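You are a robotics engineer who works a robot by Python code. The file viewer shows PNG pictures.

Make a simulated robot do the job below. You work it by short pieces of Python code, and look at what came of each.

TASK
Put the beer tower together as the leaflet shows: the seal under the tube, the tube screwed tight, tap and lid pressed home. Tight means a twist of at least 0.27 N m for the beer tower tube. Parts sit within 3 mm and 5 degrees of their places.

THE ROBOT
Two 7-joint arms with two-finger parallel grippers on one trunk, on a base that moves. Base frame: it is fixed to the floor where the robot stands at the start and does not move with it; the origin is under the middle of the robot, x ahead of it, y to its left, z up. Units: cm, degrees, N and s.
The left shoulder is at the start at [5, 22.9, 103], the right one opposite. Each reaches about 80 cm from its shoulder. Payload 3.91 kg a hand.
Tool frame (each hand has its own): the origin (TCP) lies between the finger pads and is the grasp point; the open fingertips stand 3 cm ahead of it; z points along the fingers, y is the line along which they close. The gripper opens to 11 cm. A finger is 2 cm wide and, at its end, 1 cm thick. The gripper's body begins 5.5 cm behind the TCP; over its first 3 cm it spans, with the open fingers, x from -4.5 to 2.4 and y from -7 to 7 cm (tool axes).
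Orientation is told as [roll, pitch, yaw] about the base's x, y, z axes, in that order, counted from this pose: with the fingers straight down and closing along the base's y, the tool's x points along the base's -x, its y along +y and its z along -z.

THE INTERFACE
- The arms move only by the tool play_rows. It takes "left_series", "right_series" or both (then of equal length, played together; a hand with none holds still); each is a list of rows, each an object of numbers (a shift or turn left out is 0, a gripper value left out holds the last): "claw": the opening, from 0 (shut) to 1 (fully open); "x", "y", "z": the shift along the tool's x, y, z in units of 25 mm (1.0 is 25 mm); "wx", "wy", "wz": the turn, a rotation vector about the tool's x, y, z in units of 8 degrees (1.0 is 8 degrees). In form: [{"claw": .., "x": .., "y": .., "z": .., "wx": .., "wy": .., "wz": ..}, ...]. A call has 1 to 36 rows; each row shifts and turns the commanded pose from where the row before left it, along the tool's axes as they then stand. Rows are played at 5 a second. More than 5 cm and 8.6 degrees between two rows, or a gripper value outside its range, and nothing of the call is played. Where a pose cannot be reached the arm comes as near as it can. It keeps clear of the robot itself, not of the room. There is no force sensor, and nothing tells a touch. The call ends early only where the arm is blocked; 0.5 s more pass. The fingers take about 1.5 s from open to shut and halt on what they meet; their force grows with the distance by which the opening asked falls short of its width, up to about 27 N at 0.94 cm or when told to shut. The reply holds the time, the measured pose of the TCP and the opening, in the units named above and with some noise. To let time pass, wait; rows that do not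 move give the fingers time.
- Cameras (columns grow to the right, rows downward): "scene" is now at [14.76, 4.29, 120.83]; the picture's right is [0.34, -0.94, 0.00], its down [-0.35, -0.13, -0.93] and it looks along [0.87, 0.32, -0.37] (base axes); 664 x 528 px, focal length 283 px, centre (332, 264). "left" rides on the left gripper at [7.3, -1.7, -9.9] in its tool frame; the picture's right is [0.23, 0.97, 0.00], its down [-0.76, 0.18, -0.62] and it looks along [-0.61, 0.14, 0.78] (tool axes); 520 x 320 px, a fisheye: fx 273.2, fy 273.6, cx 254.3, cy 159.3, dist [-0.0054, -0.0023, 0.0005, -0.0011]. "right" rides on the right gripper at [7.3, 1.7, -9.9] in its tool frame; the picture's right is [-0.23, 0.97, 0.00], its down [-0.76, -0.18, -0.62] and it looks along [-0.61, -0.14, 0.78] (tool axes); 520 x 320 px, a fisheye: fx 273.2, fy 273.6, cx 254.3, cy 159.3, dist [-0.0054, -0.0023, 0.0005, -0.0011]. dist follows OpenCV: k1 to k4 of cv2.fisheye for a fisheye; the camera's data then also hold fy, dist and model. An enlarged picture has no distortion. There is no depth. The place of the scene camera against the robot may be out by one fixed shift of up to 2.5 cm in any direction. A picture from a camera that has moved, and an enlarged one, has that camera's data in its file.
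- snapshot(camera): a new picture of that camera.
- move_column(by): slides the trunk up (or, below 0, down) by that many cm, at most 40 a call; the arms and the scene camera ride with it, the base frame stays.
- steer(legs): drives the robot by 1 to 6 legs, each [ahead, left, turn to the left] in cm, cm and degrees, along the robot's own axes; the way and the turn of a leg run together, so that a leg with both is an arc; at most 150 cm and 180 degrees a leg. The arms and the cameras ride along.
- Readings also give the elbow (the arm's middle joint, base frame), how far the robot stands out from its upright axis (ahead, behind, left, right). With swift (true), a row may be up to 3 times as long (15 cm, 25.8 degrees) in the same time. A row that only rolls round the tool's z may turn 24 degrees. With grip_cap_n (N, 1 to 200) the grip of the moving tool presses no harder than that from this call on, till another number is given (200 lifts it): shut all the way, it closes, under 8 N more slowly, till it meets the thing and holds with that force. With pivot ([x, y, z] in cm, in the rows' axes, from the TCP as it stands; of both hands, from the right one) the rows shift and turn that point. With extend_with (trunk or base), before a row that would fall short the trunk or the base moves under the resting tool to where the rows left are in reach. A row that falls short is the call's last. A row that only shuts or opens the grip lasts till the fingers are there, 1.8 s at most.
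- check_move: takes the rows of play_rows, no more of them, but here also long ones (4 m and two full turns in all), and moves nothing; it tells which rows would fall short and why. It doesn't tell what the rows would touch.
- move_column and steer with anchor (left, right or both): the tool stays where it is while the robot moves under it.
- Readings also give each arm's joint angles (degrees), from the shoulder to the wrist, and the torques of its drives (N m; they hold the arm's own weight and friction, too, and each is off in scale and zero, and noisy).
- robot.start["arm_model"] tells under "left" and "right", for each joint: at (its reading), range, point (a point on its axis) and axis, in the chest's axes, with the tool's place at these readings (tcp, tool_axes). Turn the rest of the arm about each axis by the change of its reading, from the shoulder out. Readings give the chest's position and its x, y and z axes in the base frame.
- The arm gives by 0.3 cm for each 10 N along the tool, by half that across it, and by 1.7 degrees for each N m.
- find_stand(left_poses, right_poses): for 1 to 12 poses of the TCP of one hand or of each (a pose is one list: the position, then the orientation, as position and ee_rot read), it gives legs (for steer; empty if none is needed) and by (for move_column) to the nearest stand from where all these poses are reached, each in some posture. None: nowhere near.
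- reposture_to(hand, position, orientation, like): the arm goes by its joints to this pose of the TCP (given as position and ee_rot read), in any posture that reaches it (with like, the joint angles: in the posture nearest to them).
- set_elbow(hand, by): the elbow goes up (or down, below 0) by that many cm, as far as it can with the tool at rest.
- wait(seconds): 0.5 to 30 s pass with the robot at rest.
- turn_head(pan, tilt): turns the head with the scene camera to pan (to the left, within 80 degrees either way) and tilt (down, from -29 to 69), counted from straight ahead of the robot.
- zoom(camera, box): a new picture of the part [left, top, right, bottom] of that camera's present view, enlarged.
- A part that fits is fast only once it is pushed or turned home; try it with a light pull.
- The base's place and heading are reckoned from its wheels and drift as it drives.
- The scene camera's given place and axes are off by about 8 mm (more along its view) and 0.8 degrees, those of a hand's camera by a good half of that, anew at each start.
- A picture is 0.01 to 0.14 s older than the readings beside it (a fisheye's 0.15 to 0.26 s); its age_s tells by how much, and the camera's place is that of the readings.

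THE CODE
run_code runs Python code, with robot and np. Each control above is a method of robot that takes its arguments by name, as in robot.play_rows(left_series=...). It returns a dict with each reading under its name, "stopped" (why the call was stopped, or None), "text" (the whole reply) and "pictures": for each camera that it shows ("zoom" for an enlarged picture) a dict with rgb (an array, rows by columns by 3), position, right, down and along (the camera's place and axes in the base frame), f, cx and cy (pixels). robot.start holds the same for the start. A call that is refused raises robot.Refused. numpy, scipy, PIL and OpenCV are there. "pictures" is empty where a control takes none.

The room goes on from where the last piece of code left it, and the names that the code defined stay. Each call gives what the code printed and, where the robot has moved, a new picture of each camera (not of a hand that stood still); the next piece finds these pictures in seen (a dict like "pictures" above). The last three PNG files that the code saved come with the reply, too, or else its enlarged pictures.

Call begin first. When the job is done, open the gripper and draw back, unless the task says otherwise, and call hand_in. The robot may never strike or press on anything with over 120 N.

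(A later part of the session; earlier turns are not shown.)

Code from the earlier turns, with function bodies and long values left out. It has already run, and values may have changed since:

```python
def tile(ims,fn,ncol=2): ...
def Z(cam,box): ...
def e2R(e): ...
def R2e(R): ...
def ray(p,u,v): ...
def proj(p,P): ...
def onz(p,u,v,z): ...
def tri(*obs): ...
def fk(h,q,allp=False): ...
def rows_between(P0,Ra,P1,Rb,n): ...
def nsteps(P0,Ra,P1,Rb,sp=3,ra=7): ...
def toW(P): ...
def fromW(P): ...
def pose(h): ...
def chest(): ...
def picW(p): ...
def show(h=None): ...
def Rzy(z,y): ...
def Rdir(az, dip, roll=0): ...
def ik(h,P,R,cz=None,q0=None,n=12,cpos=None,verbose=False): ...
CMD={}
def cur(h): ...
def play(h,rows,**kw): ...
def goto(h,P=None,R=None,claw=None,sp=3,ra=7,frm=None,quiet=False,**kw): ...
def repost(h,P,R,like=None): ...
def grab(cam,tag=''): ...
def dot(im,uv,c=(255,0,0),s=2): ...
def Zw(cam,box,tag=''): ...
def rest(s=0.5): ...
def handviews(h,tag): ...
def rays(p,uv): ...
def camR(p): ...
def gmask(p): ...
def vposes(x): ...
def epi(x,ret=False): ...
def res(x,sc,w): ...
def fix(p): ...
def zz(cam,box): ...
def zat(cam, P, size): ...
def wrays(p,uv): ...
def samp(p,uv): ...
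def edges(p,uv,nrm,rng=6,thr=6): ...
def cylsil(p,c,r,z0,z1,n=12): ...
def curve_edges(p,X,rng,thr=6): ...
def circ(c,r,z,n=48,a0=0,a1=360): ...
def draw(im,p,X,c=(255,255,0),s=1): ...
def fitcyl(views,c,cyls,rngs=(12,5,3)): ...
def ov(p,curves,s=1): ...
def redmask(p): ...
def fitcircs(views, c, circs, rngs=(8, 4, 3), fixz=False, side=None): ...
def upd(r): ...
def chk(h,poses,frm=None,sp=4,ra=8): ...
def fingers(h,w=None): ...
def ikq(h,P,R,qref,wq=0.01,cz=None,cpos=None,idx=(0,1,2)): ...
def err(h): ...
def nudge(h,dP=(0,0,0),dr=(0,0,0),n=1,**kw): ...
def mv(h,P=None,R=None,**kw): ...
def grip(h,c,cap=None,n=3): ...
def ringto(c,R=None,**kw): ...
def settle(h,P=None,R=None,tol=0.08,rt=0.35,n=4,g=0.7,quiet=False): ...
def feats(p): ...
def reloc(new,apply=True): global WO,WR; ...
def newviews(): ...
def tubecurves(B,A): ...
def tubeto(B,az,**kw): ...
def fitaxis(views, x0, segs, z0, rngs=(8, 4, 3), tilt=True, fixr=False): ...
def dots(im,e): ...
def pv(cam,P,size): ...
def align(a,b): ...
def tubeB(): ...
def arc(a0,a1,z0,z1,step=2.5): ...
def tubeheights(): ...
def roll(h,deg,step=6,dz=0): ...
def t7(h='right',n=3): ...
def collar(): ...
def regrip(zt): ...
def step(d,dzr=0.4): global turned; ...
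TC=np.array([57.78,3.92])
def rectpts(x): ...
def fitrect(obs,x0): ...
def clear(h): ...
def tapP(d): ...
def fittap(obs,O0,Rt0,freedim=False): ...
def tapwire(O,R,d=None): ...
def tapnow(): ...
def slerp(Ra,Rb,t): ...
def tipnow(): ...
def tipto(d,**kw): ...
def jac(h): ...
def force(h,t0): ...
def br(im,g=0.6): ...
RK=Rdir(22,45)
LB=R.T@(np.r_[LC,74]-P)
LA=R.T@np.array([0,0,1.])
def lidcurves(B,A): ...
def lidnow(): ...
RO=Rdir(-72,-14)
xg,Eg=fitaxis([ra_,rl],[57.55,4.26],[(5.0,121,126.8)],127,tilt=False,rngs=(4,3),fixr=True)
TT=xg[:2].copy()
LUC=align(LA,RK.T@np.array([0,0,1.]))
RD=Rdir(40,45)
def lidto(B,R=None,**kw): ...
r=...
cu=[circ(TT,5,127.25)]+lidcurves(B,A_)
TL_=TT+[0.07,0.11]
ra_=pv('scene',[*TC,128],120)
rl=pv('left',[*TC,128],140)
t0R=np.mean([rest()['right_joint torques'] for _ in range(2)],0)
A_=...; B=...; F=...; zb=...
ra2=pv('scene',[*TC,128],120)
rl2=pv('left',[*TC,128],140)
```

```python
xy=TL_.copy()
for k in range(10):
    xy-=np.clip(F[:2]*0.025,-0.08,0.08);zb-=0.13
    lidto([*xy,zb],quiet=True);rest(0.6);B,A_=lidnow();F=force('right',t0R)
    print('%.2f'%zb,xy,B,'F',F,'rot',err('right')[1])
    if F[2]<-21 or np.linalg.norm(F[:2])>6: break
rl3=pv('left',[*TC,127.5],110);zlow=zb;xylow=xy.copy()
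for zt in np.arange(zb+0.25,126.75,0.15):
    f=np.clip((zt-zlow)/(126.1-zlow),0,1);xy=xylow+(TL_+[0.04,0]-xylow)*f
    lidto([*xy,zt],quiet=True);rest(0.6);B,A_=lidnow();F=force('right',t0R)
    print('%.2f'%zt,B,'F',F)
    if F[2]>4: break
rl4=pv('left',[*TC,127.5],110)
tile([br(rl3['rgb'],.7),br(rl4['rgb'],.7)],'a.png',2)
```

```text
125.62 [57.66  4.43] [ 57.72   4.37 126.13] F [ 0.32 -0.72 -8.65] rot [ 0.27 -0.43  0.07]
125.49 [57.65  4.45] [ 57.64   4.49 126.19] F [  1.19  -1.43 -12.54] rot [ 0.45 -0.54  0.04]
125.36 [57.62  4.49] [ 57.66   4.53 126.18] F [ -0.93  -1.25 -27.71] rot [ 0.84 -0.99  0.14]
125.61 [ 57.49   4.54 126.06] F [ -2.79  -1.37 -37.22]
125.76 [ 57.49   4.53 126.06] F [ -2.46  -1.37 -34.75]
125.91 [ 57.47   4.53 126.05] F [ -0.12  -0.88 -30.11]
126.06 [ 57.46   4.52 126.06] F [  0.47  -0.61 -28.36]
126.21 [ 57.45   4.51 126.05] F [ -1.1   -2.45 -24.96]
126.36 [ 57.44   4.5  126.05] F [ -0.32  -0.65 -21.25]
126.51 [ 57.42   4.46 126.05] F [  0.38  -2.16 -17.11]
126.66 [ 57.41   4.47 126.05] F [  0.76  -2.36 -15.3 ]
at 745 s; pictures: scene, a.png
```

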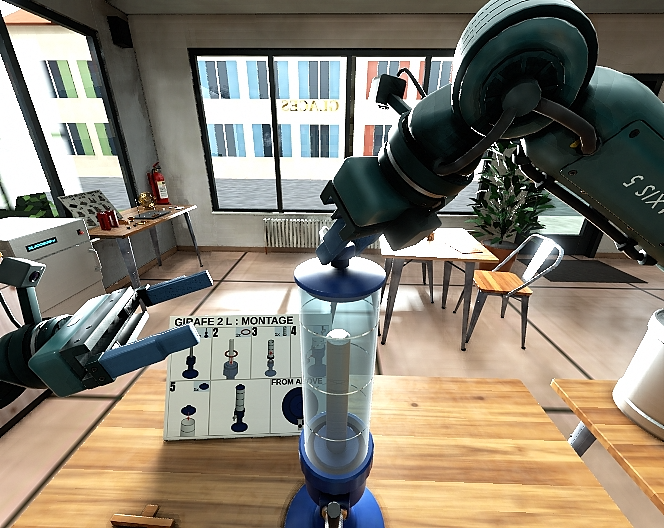

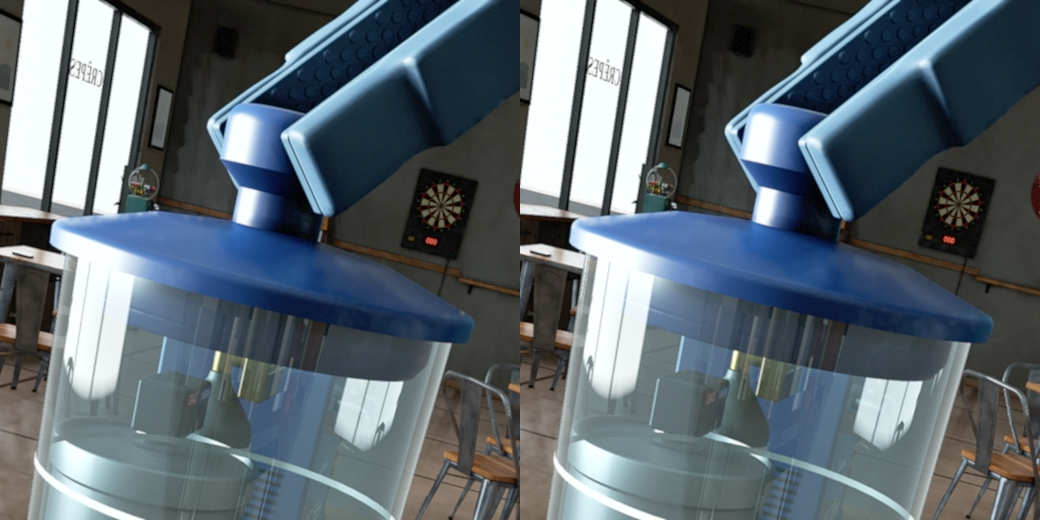

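```python
for k in range(12):
    nudge('right',[*np.clip(-F[:2]*0.02,-.06,.06),0.12]);rest(0.6);B,A_=lidnow();F=force('right',t0R)
    print(k,B,'F',F)
    if F[2]>4.5: break
rl5=pv('left',[*TC,127.5],110)
tile([br(rl4['rgb'],.7),br(rl5['rgb'],.7)],'a.png',2)
```

```text
0 [ 57.44   4.31 126.06] F [  1.41  -0.77 -13.16]
1 [ 57.42   4.31 126.05] F [  1.87  -0.77 -11.45]
2 [ 57.43   4.3  126.06] F [ 0.42 -1.02 -9.93]
3 [ 57.41   4.29 126.06] F [ 1.03 -1.25 -6.01]
4 [ 57.41   4.28 126.06] F [ 1.55  0.43 -4.14]
5 [ 57.4    4.29 126.06] F [ 1.91  0.63 -2.44]
6 [ 57.4    4.28 126.07] F [ 2.29 -0.52  0.01]
7 [ 57.4    4.27 126.06] F [2.14 0.04 6.96]
at 753 s; pictures: scene, a.png
```

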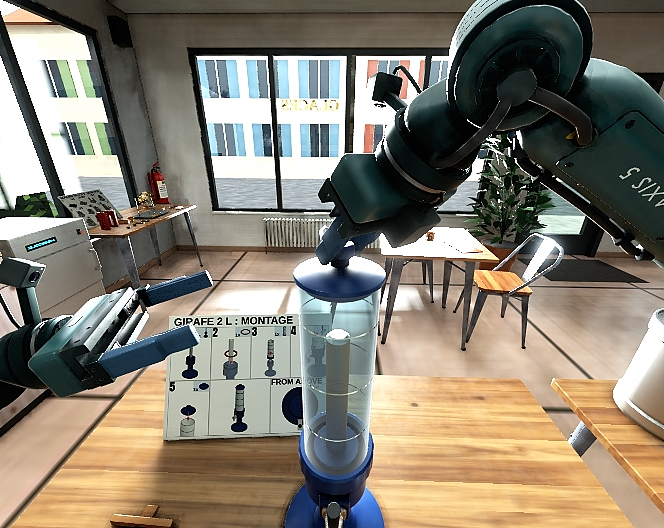

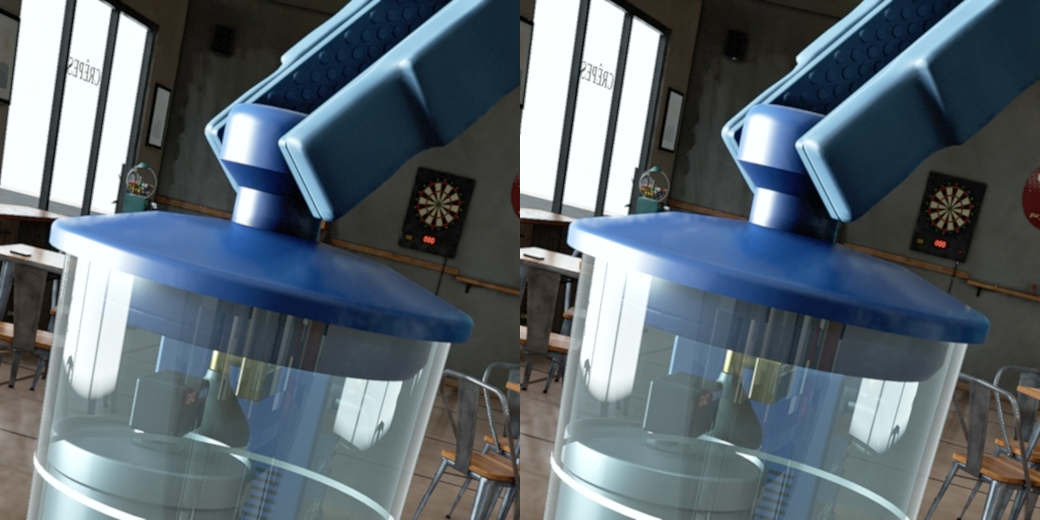

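```python
nudge('right',[-0.03,0,-0.2]);rest();print(force('right',t0R))
grip('right',0.6);rest()
CMD['right']=pose('right');P0,R0_=CMD['right']
mv('right',P0-R0_[:,2]*5+[0,0,1],sp=0.8)
mv('right',[54,-22,134],Rdir(35,25),claw=1,sp=2,ra=4)
rest(1)
f1=pv('left',[*TC,127.5],130);f2=pv('right',[*TC,127.5],130)
mv('left',[52,32,118],Rdir(-60,0),sp=2,ra=4)
mv('right',[52,-28,120],Rdir(45,5),sp=2,ra=4)
upd(robot.move_column(by=-12));upd(robot.turn_head(pan=2,tilt=30));rest(2)
for h in('left','right'): CMD[h]=pose(h)
show()
f3=pv('left',[*TC,96],130);f4=pv('right',[*TC,96],130);f5=zz('scene',[130,20,560,500]);f6=pv('scene',[*TC,95],130)
xh,Eh=fitaxis([f3,f4,f6],[57.6,4.2],[(5.17,91,94.5),(2.98,81,86)],95,tilt=False,rngs=(8,4,3))
tile([br(f1['rgb'],.7),br(f2['rgb'],.7),f3['rgb'],f4['rgb']],'a.png',2);tile([f5['rgb'],f6['rgb']],'b.png',2)
```

```text
[ 0.82 -0.02  1.35]
right width 6.57
right at [ 53.79   1.31 136.84] err [-0.01  0.05 -0.03] rot [0. 0. 0.] w 6.57
right at [ 54.1  -21.9  133.95] err [ 0.1   0.1  -0.05] rot [0.14 0.1  0.1 ] w 11.0
left at [ 52.    32.03 117.75] err [-0.    0.03 -0.25] rot [-0.   -0.   -0.06] w 10.99
right at [ 52.   -28.14 119.91] err [-0.   -0.14 -0.09] rot [0.04 0.04 0.14] w 11.0
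left P [ 52.09  32.06 105.81] x [-0.  0.  1.] y [-0.87 -0.5  -0.  ] z [ 0.5  -0.87  0.  ] w 10.99 
   q [-16.5, 55.4, 27.5, 115.7, 137.4, -54.7, 114.4] tq [4.09, 9.82, 5.07, 2.52, 0.81, 0.47, 0.01] el [14.13 50.44 96.53]
right P [ 52.   -28.12 107.87] x [0.06 0.06 1.  ] y [ 0.71 -0.71 -0.  ] z [ 0.7   0.7  -0.09] w 11.0 
   q [94.4, 104.6, -101.5, 128.4, -6.8, 21.1, -90.4] tq [3.41, -0.95, 5.66, 0.44, 0.45, 0.02, -0.1] el [ 10.32 -51.65 112.5 ]
   t 770.7 chest [ 11.84   1.76 113.21] base [28.42, 9.49, 16.8]
axis [57.61  4.25] lean deg [-0. -0.] r [5.18 2.98] n 107 med 0.025
at 771 s; pictures: scene, right, left, a.png, b.png
```

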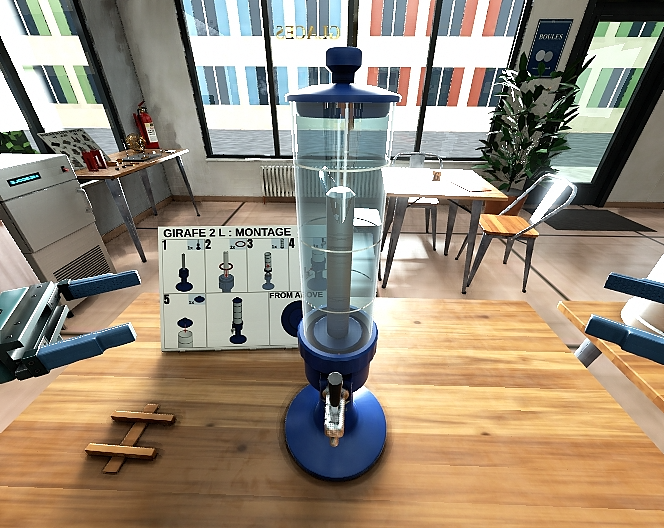

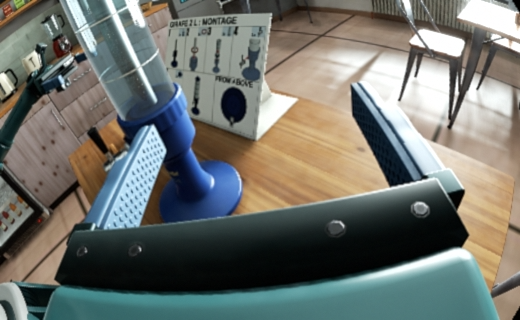

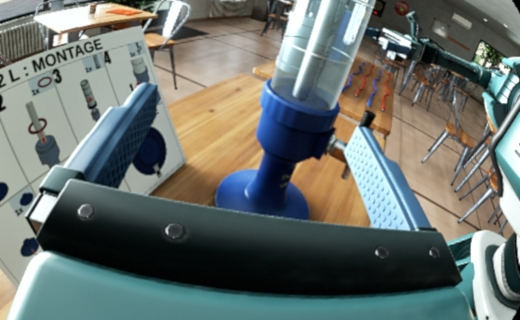

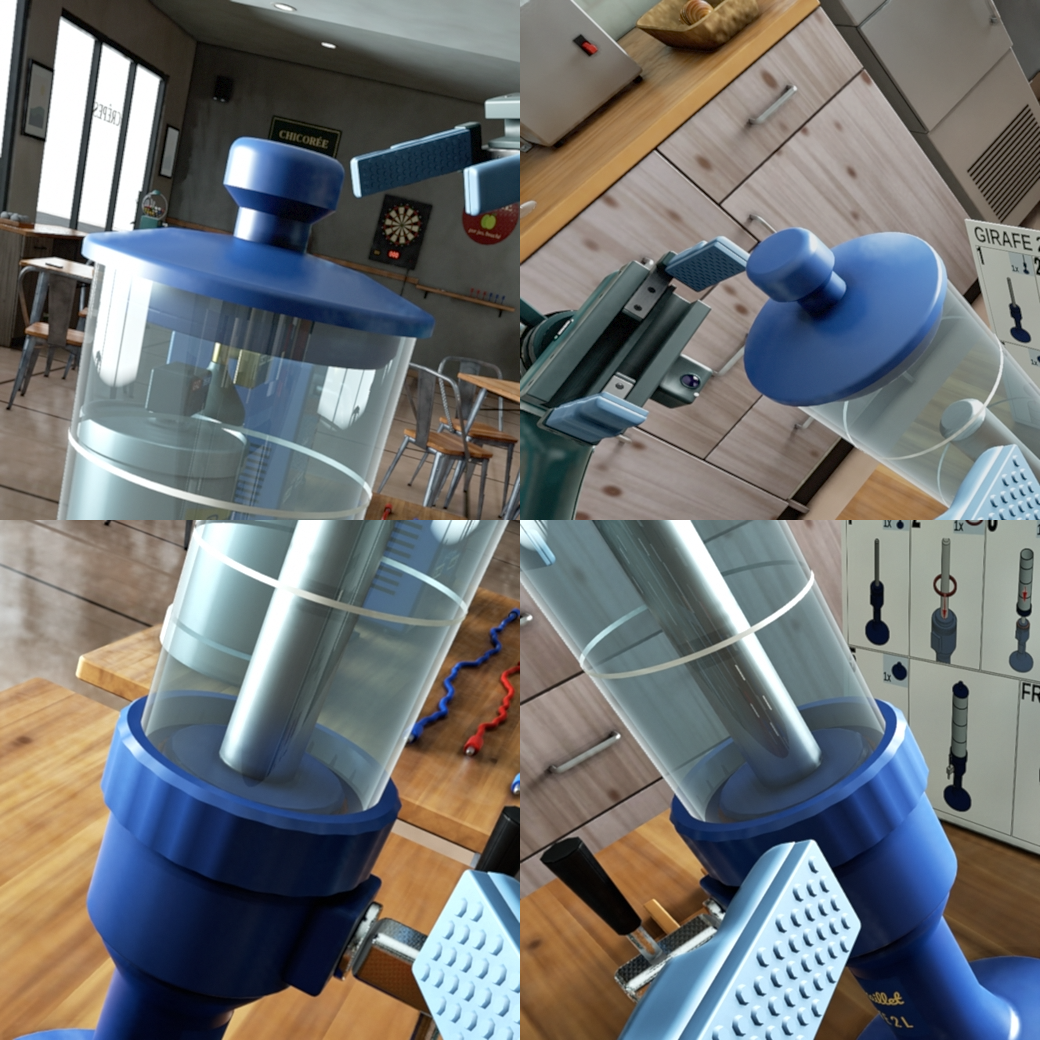

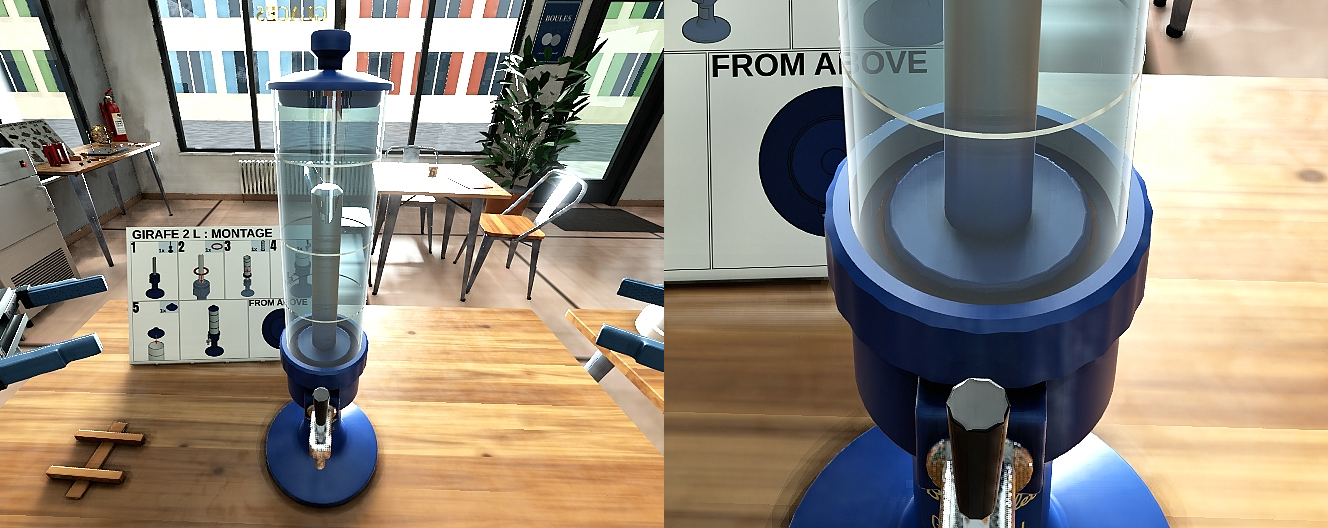

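Request:
hand_in()

```text
Handed in.
```

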